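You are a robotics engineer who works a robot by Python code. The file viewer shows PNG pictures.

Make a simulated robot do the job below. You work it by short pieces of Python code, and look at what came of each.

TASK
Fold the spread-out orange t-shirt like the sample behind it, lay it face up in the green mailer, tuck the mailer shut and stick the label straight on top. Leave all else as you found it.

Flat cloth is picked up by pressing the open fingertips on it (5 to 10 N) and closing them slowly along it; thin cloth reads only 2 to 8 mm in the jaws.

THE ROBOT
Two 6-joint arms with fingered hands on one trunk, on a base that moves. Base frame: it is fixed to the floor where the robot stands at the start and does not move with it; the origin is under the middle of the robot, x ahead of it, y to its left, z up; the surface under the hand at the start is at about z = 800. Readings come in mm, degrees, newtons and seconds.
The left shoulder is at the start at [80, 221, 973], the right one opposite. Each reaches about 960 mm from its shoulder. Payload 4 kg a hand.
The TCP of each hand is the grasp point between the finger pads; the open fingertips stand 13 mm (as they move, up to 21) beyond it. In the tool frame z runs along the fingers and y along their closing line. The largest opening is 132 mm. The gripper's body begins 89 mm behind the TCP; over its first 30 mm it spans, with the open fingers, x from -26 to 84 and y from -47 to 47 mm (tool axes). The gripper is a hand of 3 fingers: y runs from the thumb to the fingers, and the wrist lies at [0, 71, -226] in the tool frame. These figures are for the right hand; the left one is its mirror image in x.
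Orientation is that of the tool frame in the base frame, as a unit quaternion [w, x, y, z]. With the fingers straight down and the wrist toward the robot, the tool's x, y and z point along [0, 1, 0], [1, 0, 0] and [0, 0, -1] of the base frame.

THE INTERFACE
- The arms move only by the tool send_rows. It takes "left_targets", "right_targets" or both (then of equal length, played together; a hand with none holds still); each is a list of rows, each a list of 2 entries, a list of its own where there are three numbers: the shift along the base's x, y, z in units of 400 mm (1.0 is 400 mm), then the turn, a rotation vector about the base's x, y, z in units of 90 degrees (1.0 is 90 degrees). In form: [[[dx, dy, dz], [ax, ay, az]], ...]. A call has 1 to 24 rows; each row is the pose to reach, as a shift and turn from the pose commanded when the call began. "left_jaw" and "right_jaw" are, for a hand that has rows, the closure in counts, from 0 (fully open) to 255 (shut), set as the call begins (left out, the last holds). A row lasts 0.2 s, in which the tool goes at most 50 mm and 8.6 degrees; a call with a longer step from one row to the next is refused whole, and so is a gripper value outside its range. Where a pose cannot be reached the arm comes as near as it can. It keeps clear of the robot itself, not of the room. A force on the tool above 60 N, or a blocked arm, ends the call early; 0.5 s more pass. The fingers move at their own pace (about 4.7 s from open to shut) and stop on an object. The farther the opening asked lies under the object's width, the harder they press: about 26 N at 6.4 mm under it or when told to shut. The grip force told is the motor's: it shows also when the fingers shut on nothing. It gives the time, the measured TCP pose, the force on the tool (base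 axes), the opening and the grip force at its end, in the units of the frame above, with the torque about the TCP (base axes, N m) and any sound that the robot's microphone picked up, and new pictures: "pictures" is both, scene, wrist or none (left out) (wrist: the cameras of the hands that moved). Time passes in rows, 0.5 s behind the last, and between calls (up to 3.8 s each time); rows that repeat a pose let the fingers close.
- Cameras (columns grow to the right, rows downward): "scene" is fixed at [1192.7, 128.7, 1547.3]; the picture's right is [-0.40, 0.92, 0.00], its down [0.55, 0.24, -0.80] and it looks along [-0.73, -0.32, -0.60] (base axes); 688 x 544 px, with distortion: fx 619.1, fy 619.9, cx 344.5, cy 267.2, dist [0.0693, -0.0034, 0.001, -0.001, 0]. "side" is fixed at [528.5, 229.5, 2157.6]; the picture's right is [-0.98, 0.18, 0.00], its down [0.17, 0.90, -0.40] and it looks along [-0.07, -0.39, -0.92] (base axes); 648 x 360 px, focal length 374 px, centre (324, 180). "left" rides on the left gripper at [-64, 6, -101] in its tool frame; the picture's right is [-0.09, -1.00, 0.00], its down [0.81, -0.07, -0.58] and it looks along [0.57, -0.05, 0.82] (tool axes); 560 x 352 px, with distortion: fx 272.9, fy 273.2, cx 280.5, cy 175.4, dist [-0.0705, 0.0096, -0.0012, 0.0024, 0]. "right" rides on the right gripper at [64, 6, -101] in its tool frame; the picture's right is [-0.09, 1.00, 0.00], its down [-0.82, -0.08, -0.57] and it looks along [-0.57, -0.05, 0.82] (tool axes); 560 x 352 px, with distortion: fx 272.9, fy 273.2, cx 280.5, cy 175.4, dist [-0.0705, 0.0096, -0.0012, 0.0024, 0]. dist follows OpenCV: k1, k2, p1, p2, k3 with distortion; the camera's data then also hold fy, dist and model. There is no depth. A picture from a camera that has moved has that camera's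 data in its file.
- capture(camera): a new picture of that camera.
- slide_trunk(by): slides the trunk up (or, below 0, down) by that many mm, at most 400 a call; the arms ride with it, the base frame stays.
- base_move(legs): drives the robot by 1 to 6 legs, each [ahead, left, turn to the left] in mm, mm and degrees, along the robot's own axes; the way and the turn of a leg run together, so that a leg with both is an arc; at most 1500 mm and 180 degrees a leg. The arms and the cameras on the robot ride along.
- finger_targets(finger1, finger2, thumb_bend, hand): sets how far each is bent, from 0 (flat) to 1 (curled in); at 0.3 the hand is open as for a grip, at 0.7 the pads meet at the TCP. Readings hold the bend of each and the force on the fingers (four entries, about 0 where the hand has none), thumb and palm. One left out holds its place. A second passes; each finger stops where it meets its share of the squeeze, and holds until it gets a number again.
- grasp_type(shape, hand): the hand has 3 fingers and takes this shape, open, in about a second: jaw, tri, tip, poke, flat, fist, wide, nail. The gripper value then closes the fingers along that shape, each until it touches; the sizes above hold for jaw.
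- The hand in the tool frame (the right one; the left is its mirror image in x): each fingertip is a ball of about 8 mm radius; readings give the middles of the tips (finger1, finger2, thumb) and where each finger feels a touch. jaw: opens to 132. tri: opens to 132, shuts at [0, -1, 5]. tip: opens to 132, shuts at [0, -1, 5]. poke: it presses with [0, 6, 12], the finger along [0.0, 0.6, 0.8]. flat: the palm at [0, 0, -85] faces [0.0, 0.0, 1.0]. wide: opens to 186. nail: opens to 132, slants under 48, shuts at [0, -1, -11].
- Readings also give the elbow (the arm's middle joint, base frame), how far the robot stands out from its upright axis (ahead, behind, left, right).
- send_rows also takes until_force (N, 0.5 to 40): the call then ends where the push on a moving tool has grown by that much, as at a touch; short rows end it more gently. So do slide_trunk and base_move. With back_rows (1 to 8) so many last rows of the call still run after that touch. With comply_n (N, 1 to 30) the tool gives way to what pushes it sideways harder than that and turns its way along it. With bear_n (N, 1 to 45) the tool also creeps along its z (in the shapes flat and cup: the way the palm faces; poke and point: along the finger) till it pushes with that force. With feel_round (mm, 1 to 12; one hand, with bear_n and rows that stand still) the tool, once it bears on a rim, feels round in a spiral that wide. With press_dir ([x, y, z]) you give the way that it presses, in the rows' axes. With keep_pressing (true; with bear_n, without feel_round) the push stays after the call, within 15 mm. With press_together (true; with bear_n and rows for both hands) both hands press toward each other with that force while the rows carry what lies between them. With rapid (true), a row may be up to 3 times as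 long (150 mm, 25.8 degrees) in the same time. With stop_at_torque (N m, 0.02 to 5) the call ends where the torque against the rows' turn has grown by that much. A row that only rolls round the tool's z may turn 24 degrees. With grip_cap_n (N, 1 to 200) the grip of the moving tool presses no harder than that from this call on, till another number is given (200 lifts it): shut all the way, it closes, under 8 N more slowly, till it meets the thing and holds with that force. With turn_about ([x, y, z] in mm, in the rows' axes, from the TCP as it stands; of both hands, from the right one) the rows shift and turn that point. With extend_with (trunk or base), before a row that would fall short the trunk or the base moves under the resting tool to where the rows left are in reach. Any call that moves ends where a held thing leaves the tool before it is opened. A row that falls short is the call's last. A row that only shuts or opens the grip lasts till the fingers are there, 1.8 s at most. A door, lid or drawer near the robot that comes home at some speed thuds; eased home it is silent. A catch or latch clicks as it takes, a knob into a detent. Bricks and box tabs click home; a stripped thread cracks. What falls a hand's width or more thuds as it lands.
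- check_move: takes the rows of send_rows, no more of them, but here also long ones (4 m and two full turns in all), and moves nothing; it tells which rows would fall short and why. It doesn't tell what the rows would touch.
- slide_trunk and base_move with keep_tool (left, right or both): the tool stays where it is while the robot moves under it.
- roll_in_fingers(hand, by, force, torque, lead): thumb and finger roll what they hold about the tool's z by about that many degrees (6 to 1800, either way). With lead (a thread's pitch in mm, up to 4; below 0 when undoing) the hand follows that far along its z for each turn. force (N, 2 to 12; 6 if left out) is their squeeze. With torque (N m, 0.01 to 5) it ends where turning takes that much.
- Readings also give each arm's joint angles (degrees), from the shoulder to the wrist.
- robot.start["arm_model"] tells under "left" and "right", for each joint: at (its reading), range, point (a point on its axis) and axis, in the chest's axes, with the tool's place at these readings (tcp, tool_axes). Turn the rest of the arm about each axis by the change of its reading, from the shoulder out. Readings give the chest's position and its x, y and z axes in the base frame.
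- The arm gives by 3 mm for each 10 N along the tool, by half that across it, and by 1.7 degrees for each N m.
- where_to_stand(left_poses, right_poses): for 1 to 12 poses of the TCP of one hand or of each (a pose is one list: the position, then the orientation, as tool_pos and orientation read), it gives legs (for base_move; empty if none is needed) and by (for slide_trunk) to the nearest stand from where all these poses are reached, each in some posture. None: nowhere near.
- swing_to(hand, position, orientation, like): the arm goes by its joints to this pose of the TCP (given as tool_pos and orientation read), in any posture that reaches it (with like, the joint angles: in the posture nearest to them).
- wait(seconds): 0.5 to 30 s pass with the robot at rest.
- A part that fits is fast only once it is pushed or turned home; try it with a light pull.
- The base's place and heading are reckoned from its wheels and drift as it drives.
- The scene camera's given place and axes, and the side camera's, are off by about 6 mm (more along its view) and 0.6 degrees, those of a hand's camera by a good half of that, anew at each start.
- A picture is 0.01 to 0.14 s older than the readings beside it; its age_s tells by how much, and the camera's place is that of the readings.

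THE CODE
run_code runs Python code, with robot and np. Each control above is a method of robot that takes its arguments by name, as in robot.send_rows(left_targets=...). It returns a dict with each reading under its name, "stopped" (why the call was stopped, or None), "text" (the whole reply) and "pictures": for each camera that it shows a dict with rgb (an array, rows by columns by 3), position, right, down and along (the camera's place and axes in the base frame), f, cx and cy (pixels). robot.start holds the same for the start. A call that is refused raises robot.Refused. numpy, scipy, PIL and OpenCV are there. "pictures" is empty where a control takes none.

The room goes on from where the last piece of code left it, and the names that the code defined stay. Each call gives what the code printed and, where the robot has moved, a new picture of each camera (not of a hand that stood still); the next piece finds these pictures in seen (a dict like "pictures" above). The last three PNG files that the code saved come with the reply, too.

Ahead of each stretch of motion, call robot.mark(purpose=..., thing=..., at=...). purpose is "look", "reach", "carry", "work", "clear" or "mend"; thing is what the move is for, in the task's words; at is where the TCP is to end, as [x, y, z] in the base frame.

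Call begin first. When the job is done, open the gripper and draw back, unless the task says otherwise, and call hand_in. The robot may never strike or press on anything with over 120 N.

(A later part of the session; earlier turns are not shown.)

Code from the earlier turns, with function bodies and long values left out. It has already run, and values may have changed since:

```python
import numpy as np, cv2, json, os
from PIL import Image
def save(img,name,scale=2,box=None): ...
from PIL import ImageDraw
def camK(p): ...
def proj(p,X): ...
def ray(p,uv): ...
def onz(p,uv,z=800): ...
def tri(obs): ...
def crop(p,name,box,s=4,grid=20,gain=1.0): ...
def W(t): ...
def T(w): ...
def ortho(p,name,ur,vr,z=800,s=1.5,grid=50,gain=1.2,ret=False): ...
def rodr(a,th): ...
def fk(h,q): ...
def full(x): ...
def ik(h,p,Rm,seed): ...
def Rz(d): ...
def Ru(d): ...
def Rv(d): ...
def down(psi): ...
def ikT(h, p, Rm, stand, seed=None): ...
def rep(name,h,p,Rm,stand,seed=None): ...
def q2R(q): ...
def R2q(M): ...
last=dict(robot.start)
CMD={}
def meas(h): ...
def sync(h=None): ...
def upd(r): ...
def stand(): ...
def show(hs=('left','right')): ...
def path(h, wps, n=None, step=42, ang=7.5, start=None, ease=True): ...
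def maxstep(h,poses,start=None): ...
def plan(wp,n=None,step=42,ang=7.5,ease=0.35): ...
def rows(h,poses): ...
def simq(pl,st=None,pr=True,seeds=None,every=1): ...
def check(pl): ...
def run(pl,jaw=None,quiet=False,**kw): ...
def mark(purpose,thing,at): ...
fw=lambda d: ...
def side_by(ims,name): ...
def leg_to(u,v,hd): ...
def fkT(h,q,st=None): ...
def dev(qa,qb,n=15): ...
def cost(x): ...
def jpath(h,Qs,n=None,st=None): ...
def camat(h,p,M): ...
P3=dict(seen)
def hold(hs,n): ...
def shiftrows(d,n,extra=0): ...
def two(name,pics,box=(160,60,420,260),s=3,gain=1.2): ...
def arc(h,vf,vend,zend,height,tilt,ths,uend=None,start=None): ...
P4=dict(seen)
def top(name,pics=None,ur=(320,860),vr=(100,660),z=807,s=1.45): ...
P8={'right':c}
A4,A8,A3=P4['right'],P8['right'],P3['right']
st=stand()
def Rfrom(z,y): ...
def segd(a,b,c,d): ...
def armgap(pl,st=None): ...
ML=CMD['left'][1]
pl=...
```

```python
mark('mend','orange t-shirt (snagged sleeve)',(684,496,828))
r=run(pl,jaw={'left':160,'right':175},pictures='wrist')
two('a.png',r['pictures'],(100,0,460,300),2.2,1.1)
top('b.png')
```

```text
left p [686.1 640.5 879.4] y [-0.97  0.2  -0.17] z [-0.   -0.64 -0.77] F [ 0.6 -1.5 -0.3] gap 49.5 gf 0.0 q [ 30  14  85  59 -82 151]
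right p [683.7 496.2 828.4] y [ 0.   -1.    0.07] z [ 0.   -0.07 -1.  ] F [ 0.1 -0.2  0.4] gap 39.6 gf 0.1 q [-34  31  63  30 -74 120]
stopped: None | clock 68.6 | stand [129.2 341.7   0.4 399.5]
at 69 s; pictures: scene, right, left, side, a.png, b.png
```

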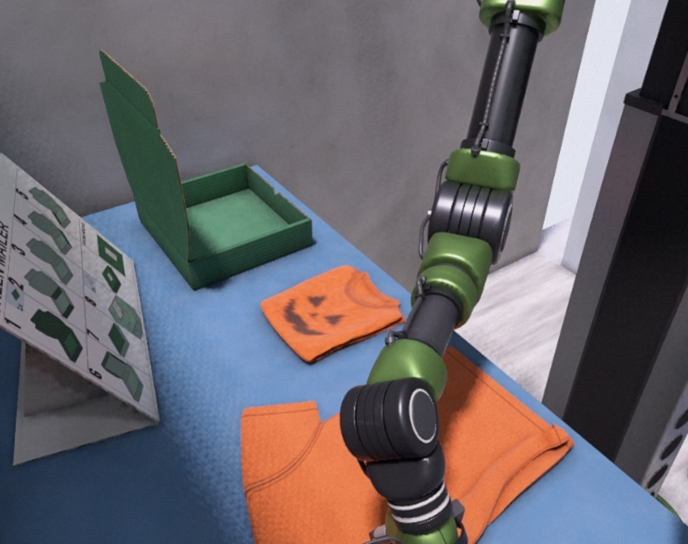

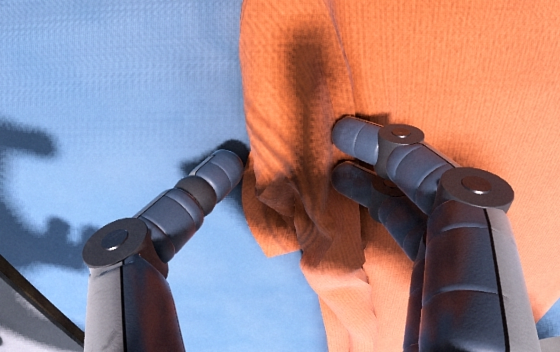

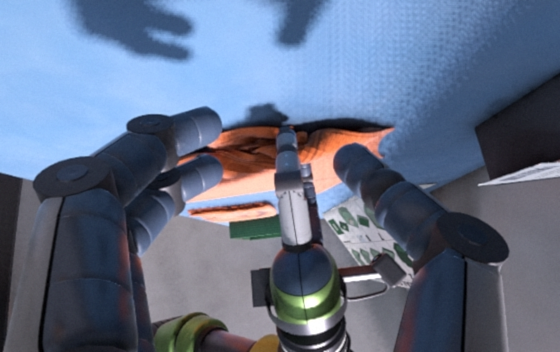

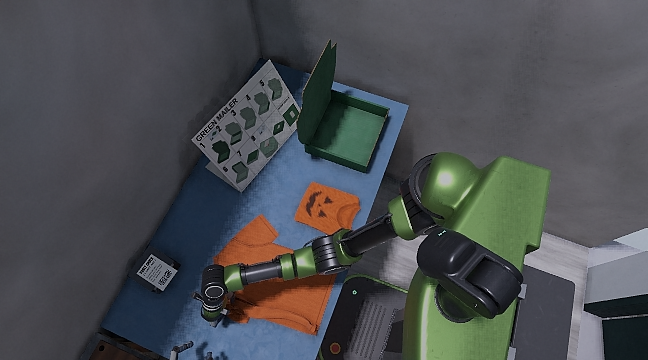

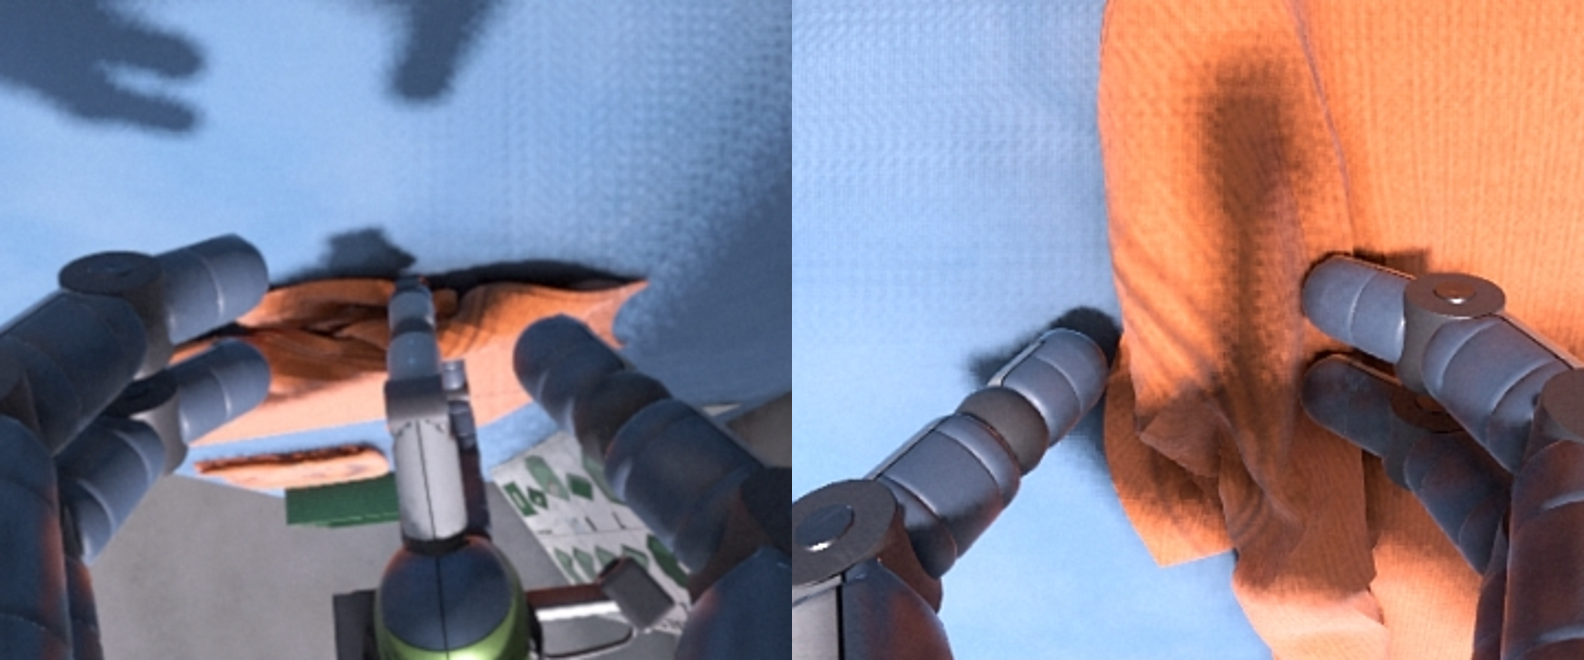

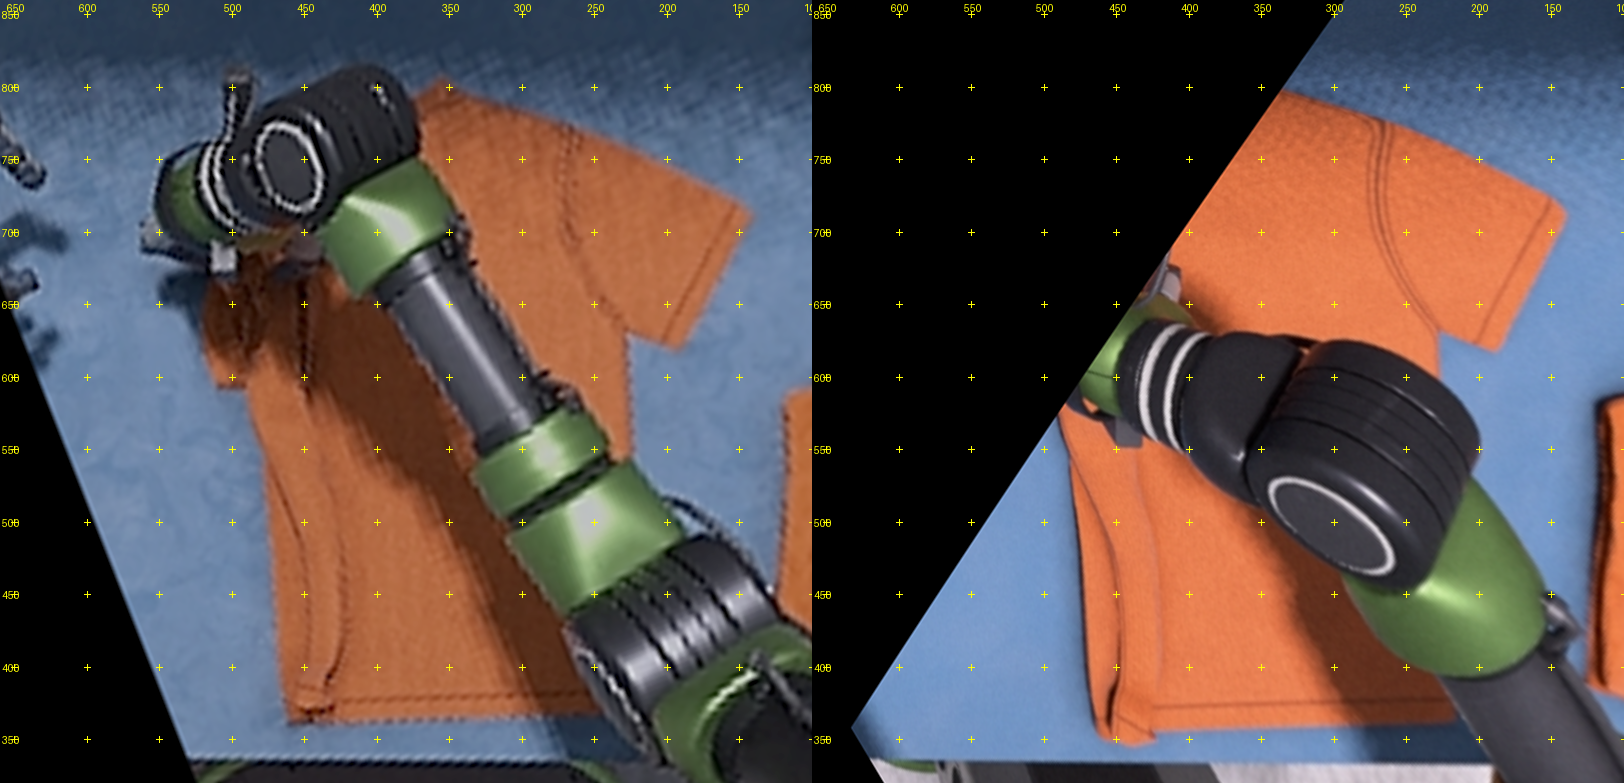

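```python
P9=dict(seen)
def sideview(p,name,box=(190,100,410,220),s=7,marks=()):
    img=np.clip((p['rgb']/255.)**(1/1.5)*255,0,255).astype(np.uint8)
    im=Image.fromarray(img).crop(box); im=im.resize((int(im.width*s),int(im.height*s)),Image.BICUBIC); d=ImageDraw.Draw(im)
    for m in marks:
        u,v=proj(p,W(m)); x,y=(u-box[0]+.5)*s,(v-box[1]+.5)*s; d.ellipse([x-3,y-3,x+3,y+3],fill=(0,255,0))
    im.rotate(180).save(name)
sideview(P9['left'],'a.png',marks=[(u,515,z) for u in(620,660,700,740) for z in(800,810,820)])
```

```text
at 69 s; pictures: a.png
```

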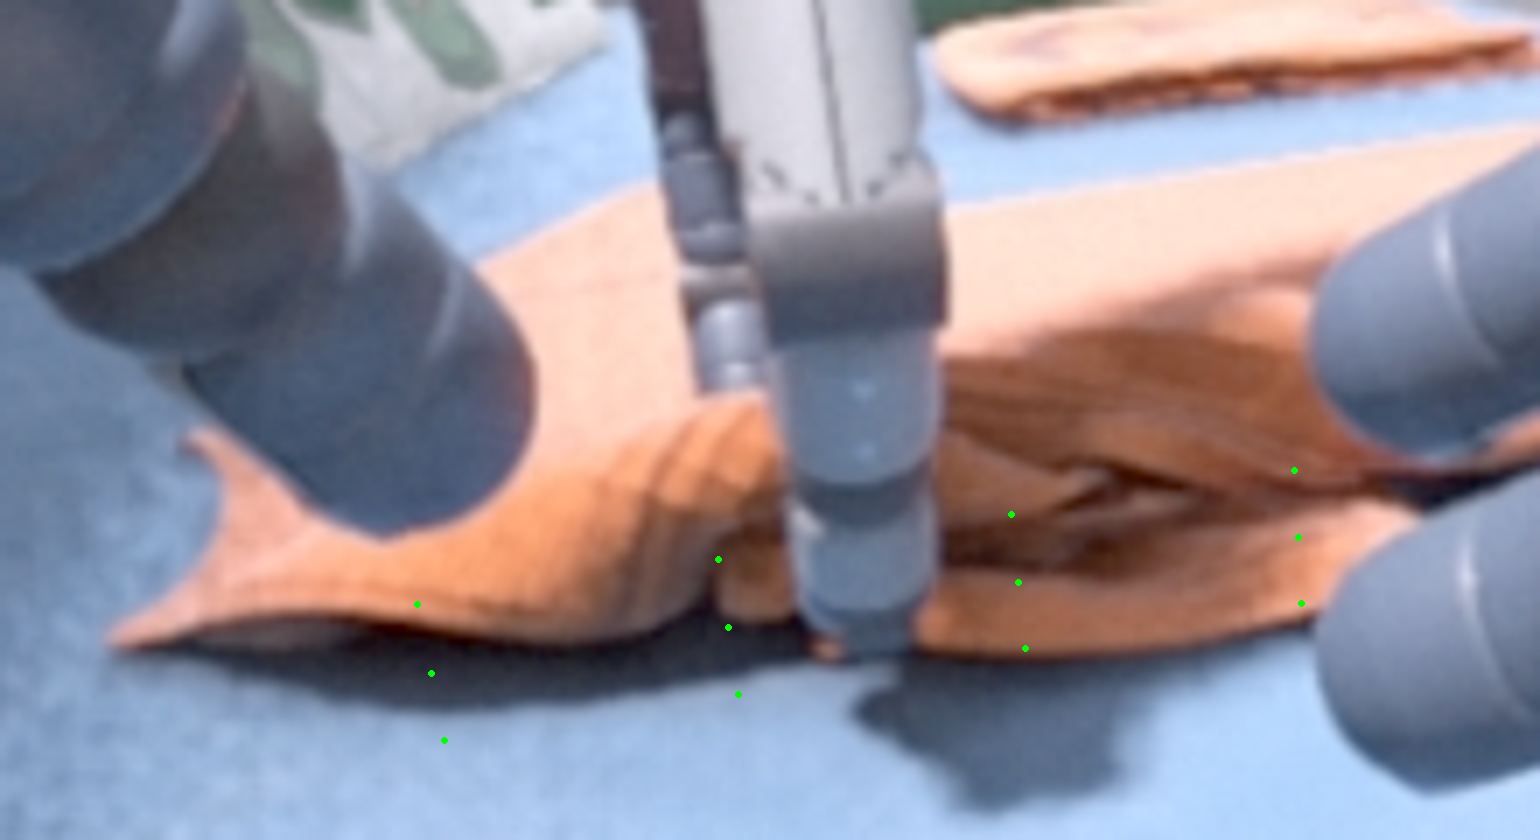

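```python
M=CMD['right'][1]
r=run(plan({'right':[((684,494,824),M)]},n=2),quiet=True)
r=run(shiftrows({'right':(0,-6,0)},6,2),jaw={'right':255})
r=run(plan({'right':[((684,478,850),Ru(5)@down(-90)),((685,452,882),Ru(20)@down(-90))]},n=8),pictures='wrist')
cl=robot.capture(camera='left')['pictures']['left']
sideview(cl,'a.png',marks=[(u,495,z) for u in(620,660,700,740) for z in(800,820,840)])
two('b.png',r['pictures'],(60,0,400,300),3,1.1)
```

```text
right p [683.8 488.7 824.6] y [ 0.   -1.    0.07] z [ 0.   -0.07 -1.  ] F [-0.1  0.5  1. ] gap 0.0 gf 26.6 q [-33  30  63  31 -74 120]
stopped: None | clock 73.1 | stand [128.9 341.6   0.4 399.5]
right p [684.9 452.5 881. ] y [ 0.   -0.94 -0.35] z [-0.    0.35 -0.94] F [-0.2  2.2 -4.5] gap 0.0 gf 26.3 q [-21  20  81  56 -78 111]
stopped: None | clock 75.3 | stand [129.1 341.3   0.4 399.5]
at 75 s; pictures: scene, right, side, a.png, b.png
```

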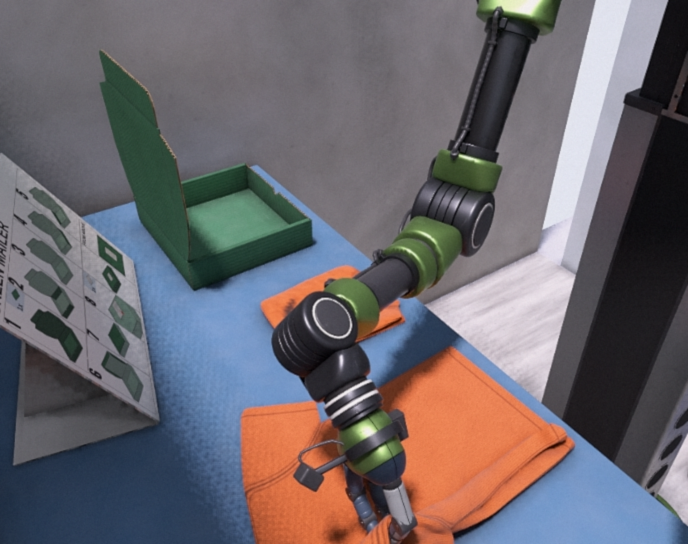

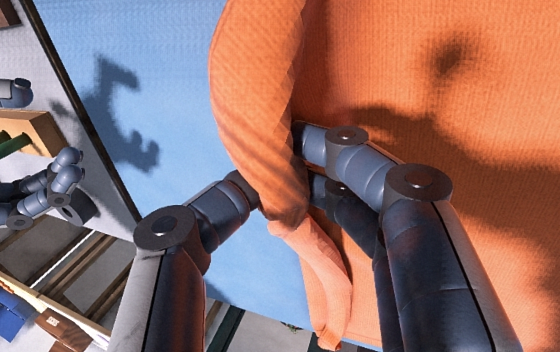

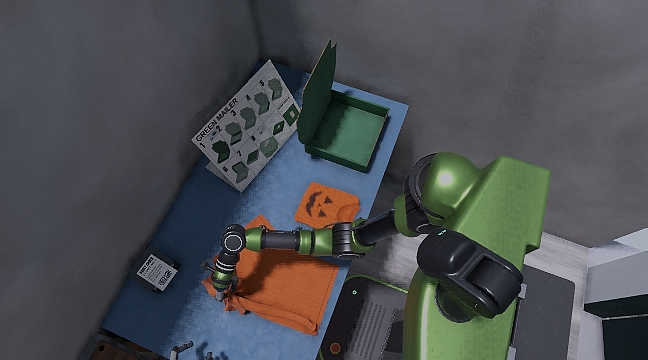

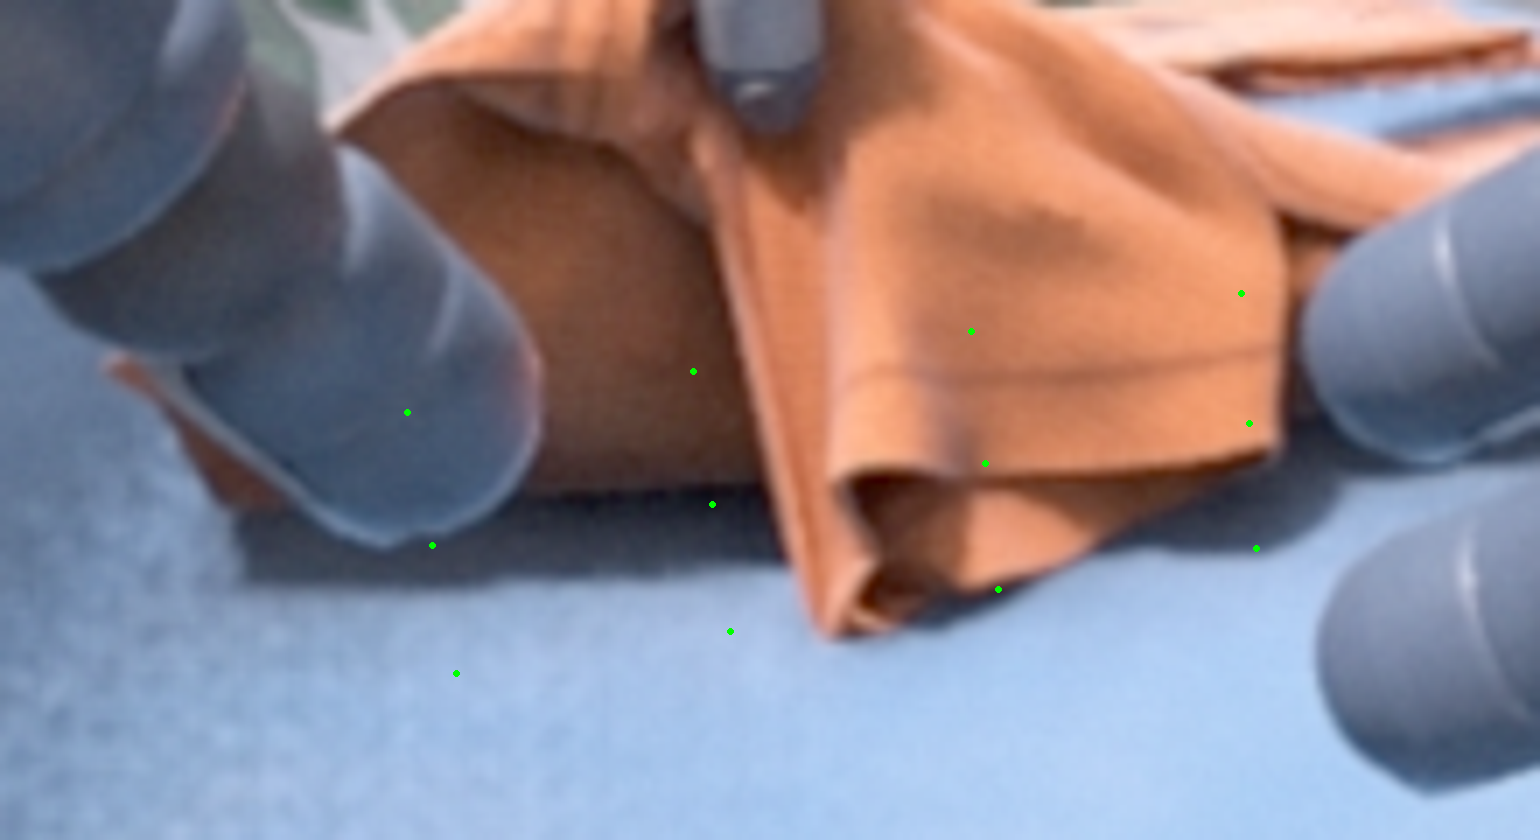

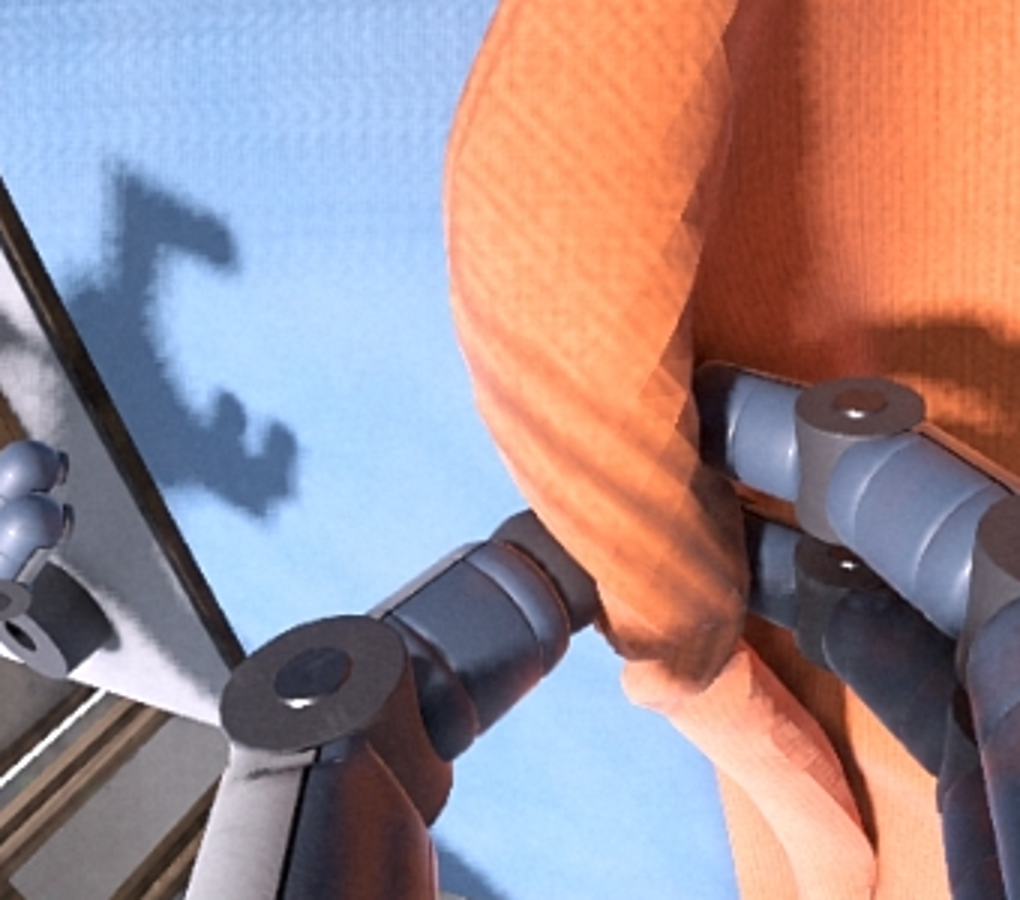

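```python
sp=T(onz(cl,(290.6,128.5),800.5)); print(sp.round(1))
f=(824-800)/(868-800.); tgt=sp+f*(np.array([688,458,868])-sp); print(tgt.round(1))
ML=Ru(-40)@down(165)
g=np.array([tgt[0]-2,tgt[1]+0.5,829])
pl=plan({'left':[(g-55*ML[:,2],ML),(g,ML)]},n=9)
armgap(pl)
r=run(pl,jaw={'left':185},pictures='wrist')
sideview(r['pictures']['left'],'a.png',box=(170,70,420,250),s=5)
show(('right',))
```

```text
[685.7 503.4 800.5]
[686.5 487.4 824.3]
arm gap [116  98  76  53  30  12   1  -1   0] {'left': 'err 0 marg 12 low 990'}
left p [684.7 488.5 828.5] y [-0.97  0.2  -0.17] z [-0.   -0.64 -0.77] F [ 2.  -2.1 -0.4] gap 35.7 gf 0.0 q [ 12   6  88  55 -64 156]
stopped: None | clock 78.0 | stand [129.2 341.    0.4 399.5]
right p [684.9 452.6 881.2] y [ 0.   -0.94 -0.35] z [-0.    0.35 -0.94] F [-0.3  2.3 -4.5] gap 0.0 gf 26.2 q [-21  21  81  56 -78 111]
stopped: None | clock 78.0 | stand [129.2 341.    0.4 399.5]
at 78 s; pictures: scene, left, side, a.png
```

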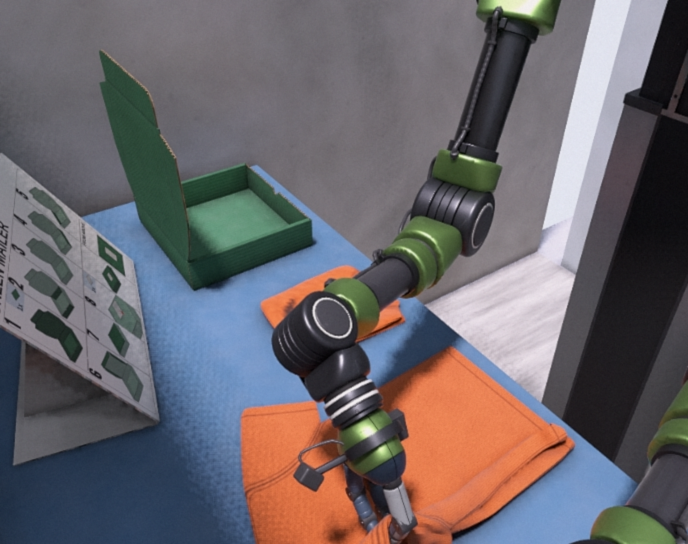

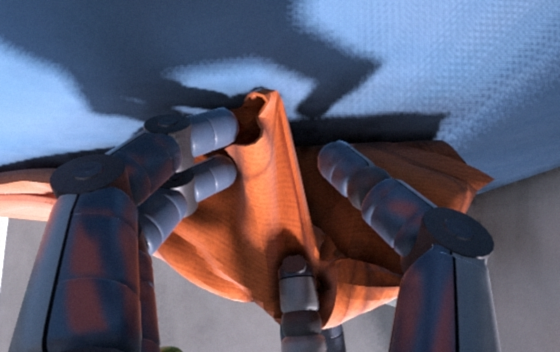

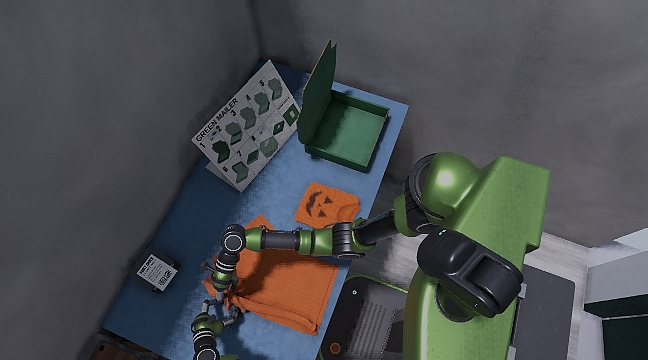

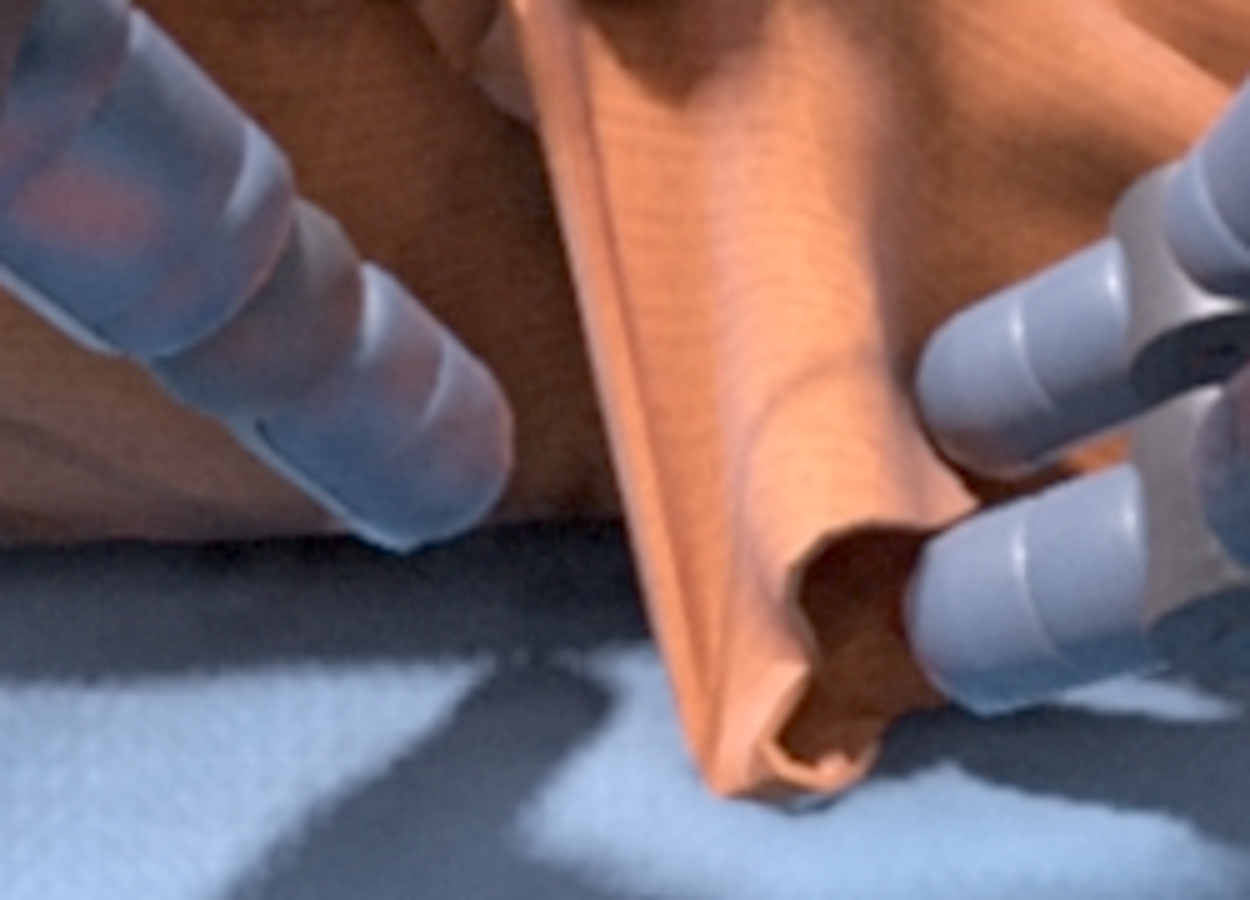

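```python
c2=r['pictures']['left']
X,e=tri([(cl,(290.6,128.5)),(c2,(275.5,90.5))]); print(T(X).round(1),e,T(onz(c2,(275.5,90.5),800.5)).round(1))
sp=T(onz(c2,(275.5,90.5),800.5)); tgt=sp+f*(np.array([688,458,868])-sp); print(tgt)
g=np.array([684,tgt[1]-2,828.5])
r=run(plan({'left':[(g,ML)]},n=2),quiet=True)
r=run(hold(('left',),1),jaw={'left':255},pictures='wrist')
print(last['left_fingertips'])
sideview(r['pictures']['left'],'a.png',box=(170,70,420,250),s=5)
```

```text
[686.  498.  797.9] [0.5, 0.5] [686.9 502.3 800.5]
[687.29888907 486.68080095 824.32352941]
left p [683.9 485.4 828.1] y [-0.97  0.2  -0.17] z [-0.   -0.64 -0.77] F [ 1.5 -1.2  0. ] gap 0.0 gf 26.0 q [ 11   5  88  55 -63 156]
stopped: None | clock 81.2 | stand [129.1 341.1   0.4 399.5]
[[-12.7, 6.9, 6.2], [12.0, 3.8, 5.3], [0.0, -9.4, 4.6]]
at 81 s; pictures: scene, left, side, a.png
```

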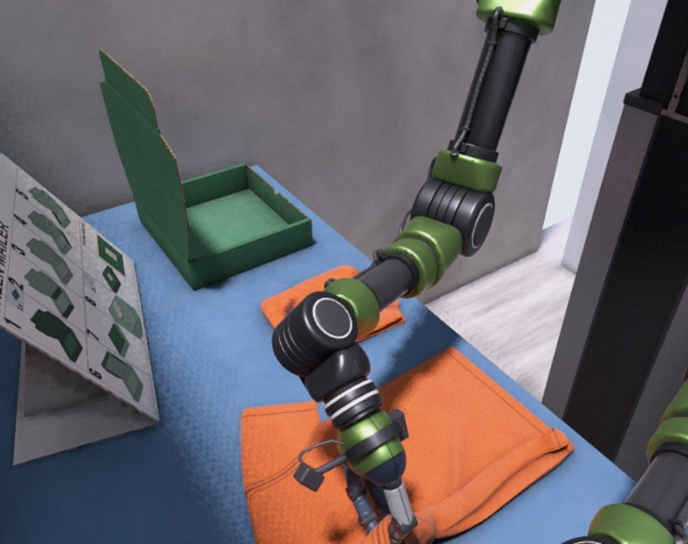

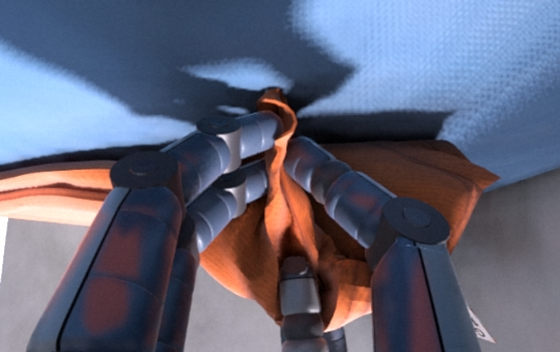

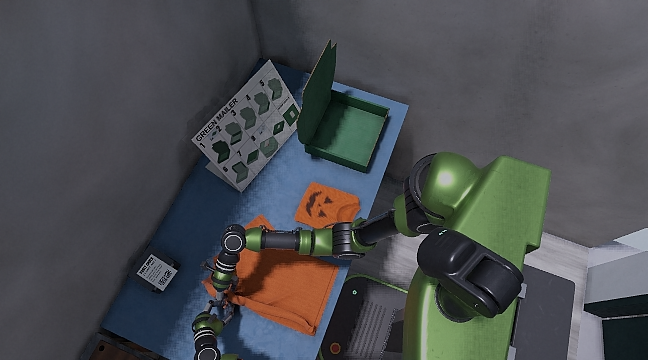

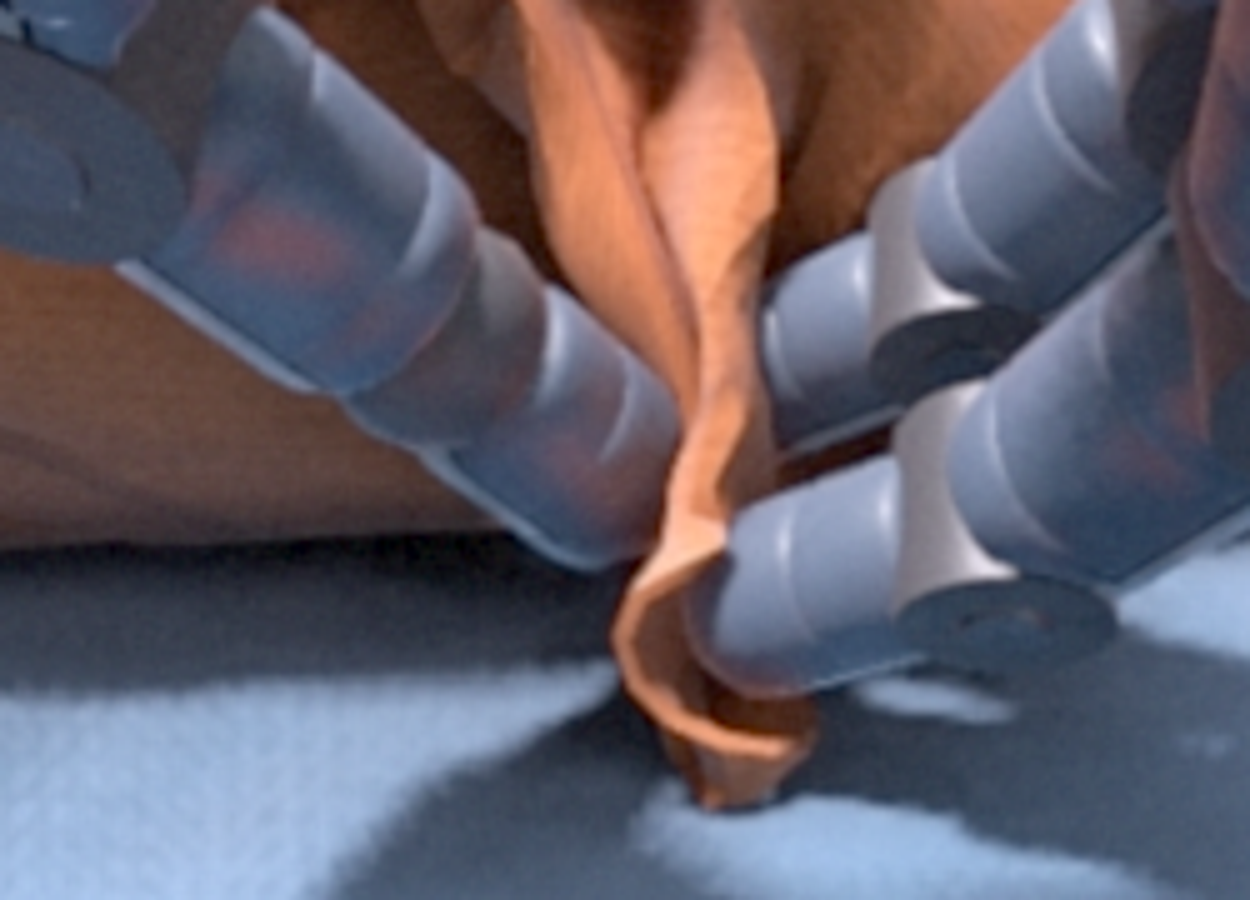

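```python
sync()
mark('mend','orange t-shirt (slide the caught corner off the edge)',(712,738,832))
MR=CMD['right'][1]
r=run(plan({'right':[((685,462,866),MR)],'left':[((685,503,832),ML)]},n=4,ease=0),quiet=True)
r=run(hold(('right',),1),jaw={'right':175},quiet=True)
pl=plan({'left':[((688,540,831),ML),((703,650,830),Ru(-32)@down(165))],'right':[((686,445,905),MR),((690,400,930),Ru(10)@down(-90))]},n=12)
armgap(pl)
r=run(pl,pictures='wrist')
sideview(r['pictures']['left'],'a.png',box=(130,50,450,270),s=4)
top('b.png',vr=(160,720))
```

```text
arm gap [  7  20  36  55  76  98 121 142 162 178 192 204] {'left': 'err 0 marg 17 low 992', 'right': 'err 0 marg 24 low 1037'}
left p [701.1 642.4 825.5] y [-0.96  0.23 -0.13] z [-0.01 -0.54 -0.84] F [ -1.2 -16.4  -9.7] gap 0.0 gf 26.0 q [ 27  15  78  54 -75 144]
right p [690.2 398.5 931.4] y [-0.   -0.98 -0.18] z [-0.    0.18 -0.98] F [-0.5  0.6 -0.4] gap 41.4 gf 0.0 q [-19  22  91  46 -91 120]
stopped: None | clock 87.5 | stand [129.8 339.2   0.4 399.5]
at 88 s; pictures: scene, right, left, side, a.png, b.png
```

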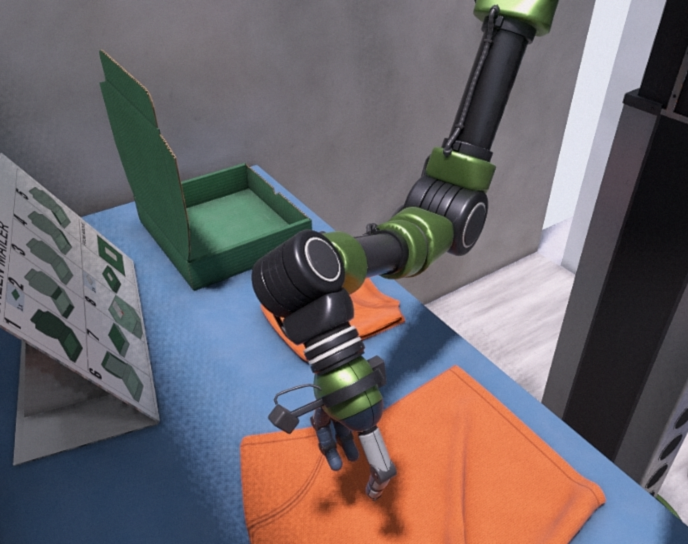

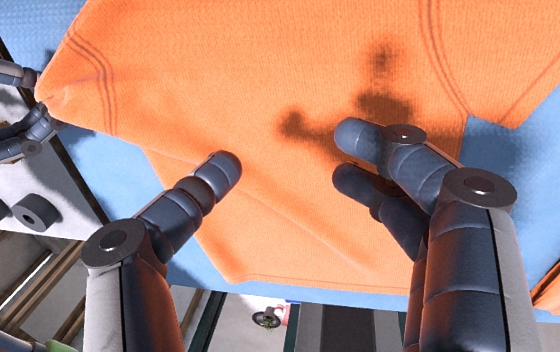

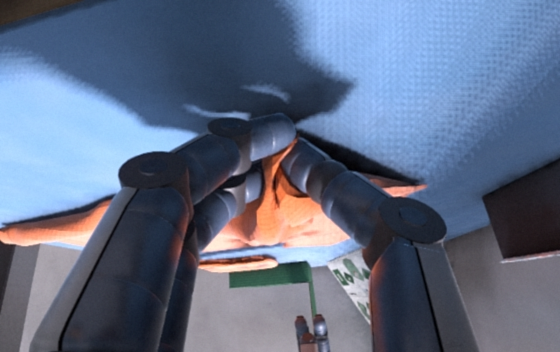

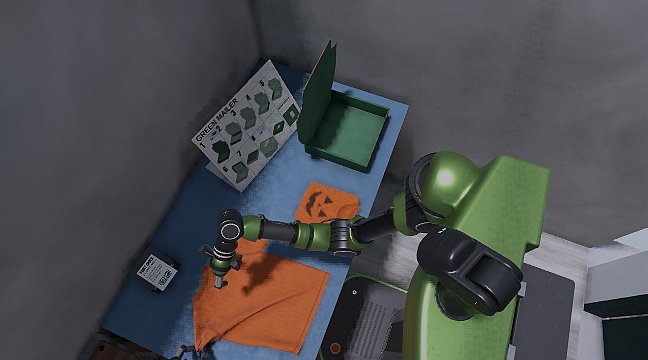

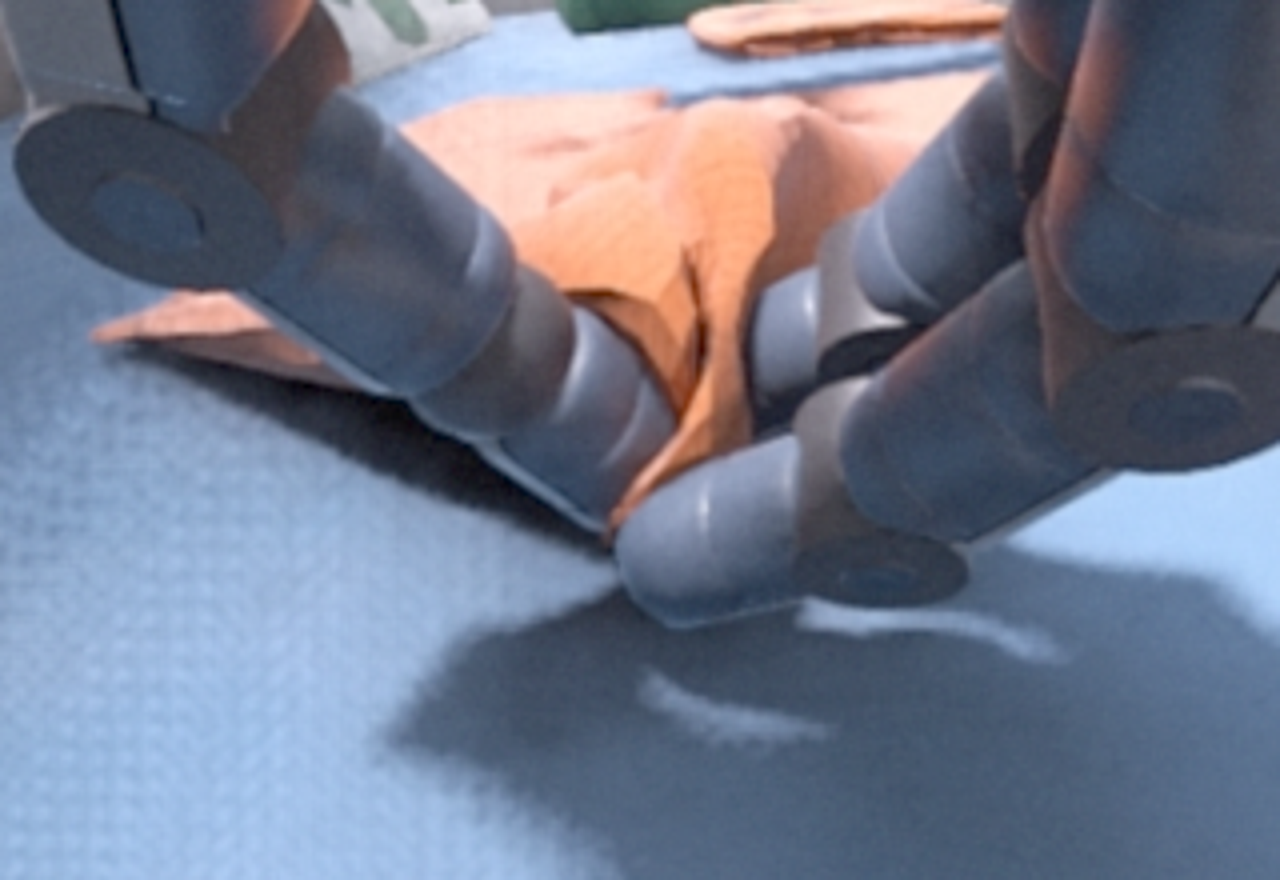

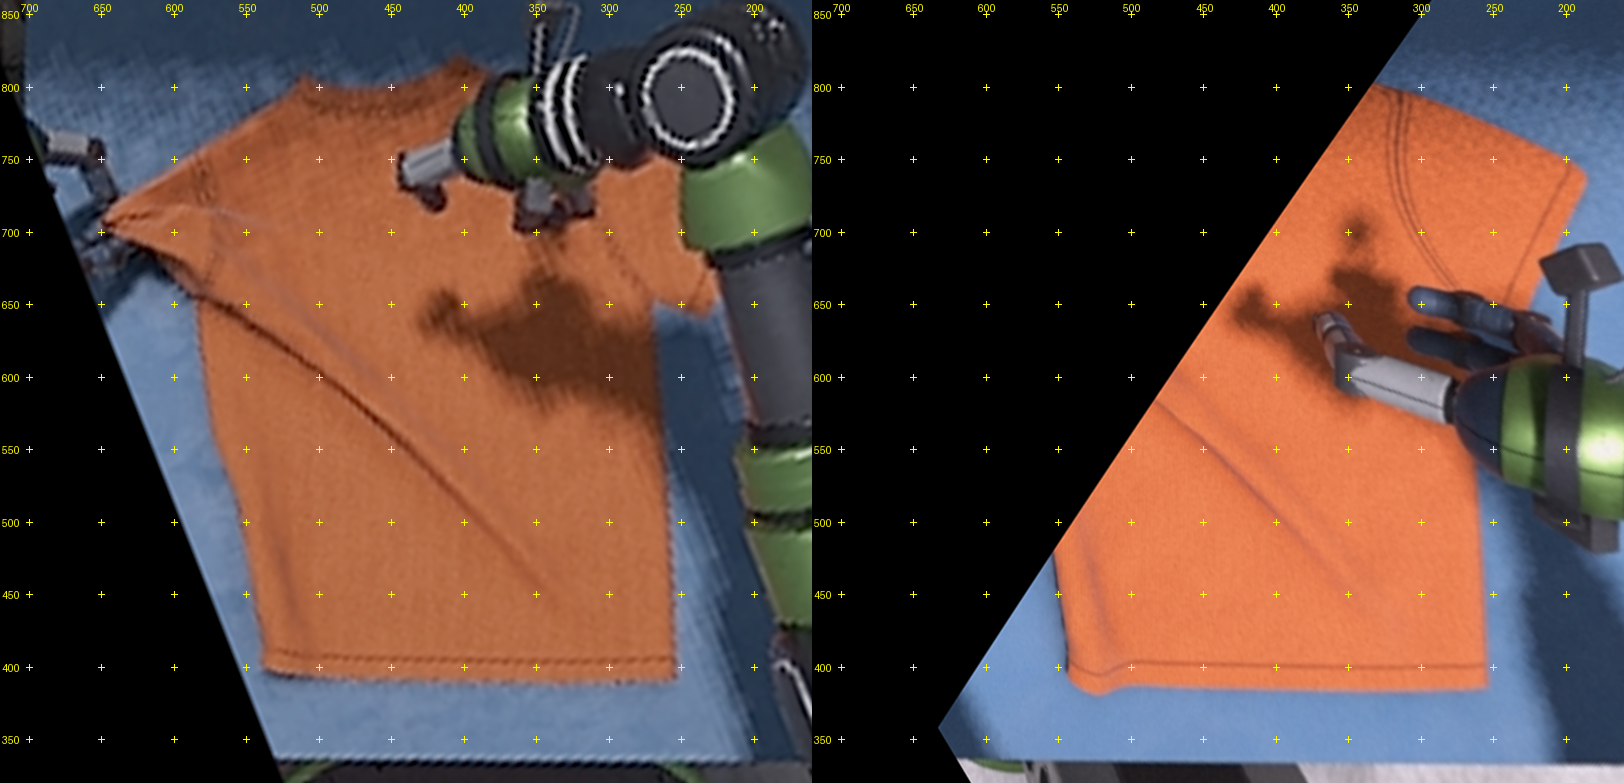

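```python
pl=plan({'left':[((712,742,831),Ru(-25)@down(165))]},n=9,ease=0)
simq(pl,every=10)
r=run(pl,pictures='wrist')
sideview(r['pictures']['left'],'a.png',box=(130,30,450,250),s=4)
top('b.png',vr=(200,760))
```

```text
l 0 [704 660 830] q [ 28  16  78  52 -76 143] e0 m29 elb [ 333  629 1024] wr [ 636  793 1014]
l 8 [712 742 831] q [ 34  23  71  49 -78 136] e0 m36 elb [ 359  662 1043] wr [ 644  854 1028]
left p [712.3 741.7 830.5] y [-0.97  0.24 -0.11] z [-0.   -0.42 -0.91] F [ 0.6 -2.1 -0.6] gap 0.0 gf 25.8 q [ 33  23  71  49 -78 136]
stopped: None | clock 90.1 | stand [129.3 341.2   0.4 399.5]
at 90 s; pictures: scene, left, side, a.png, b.png
```

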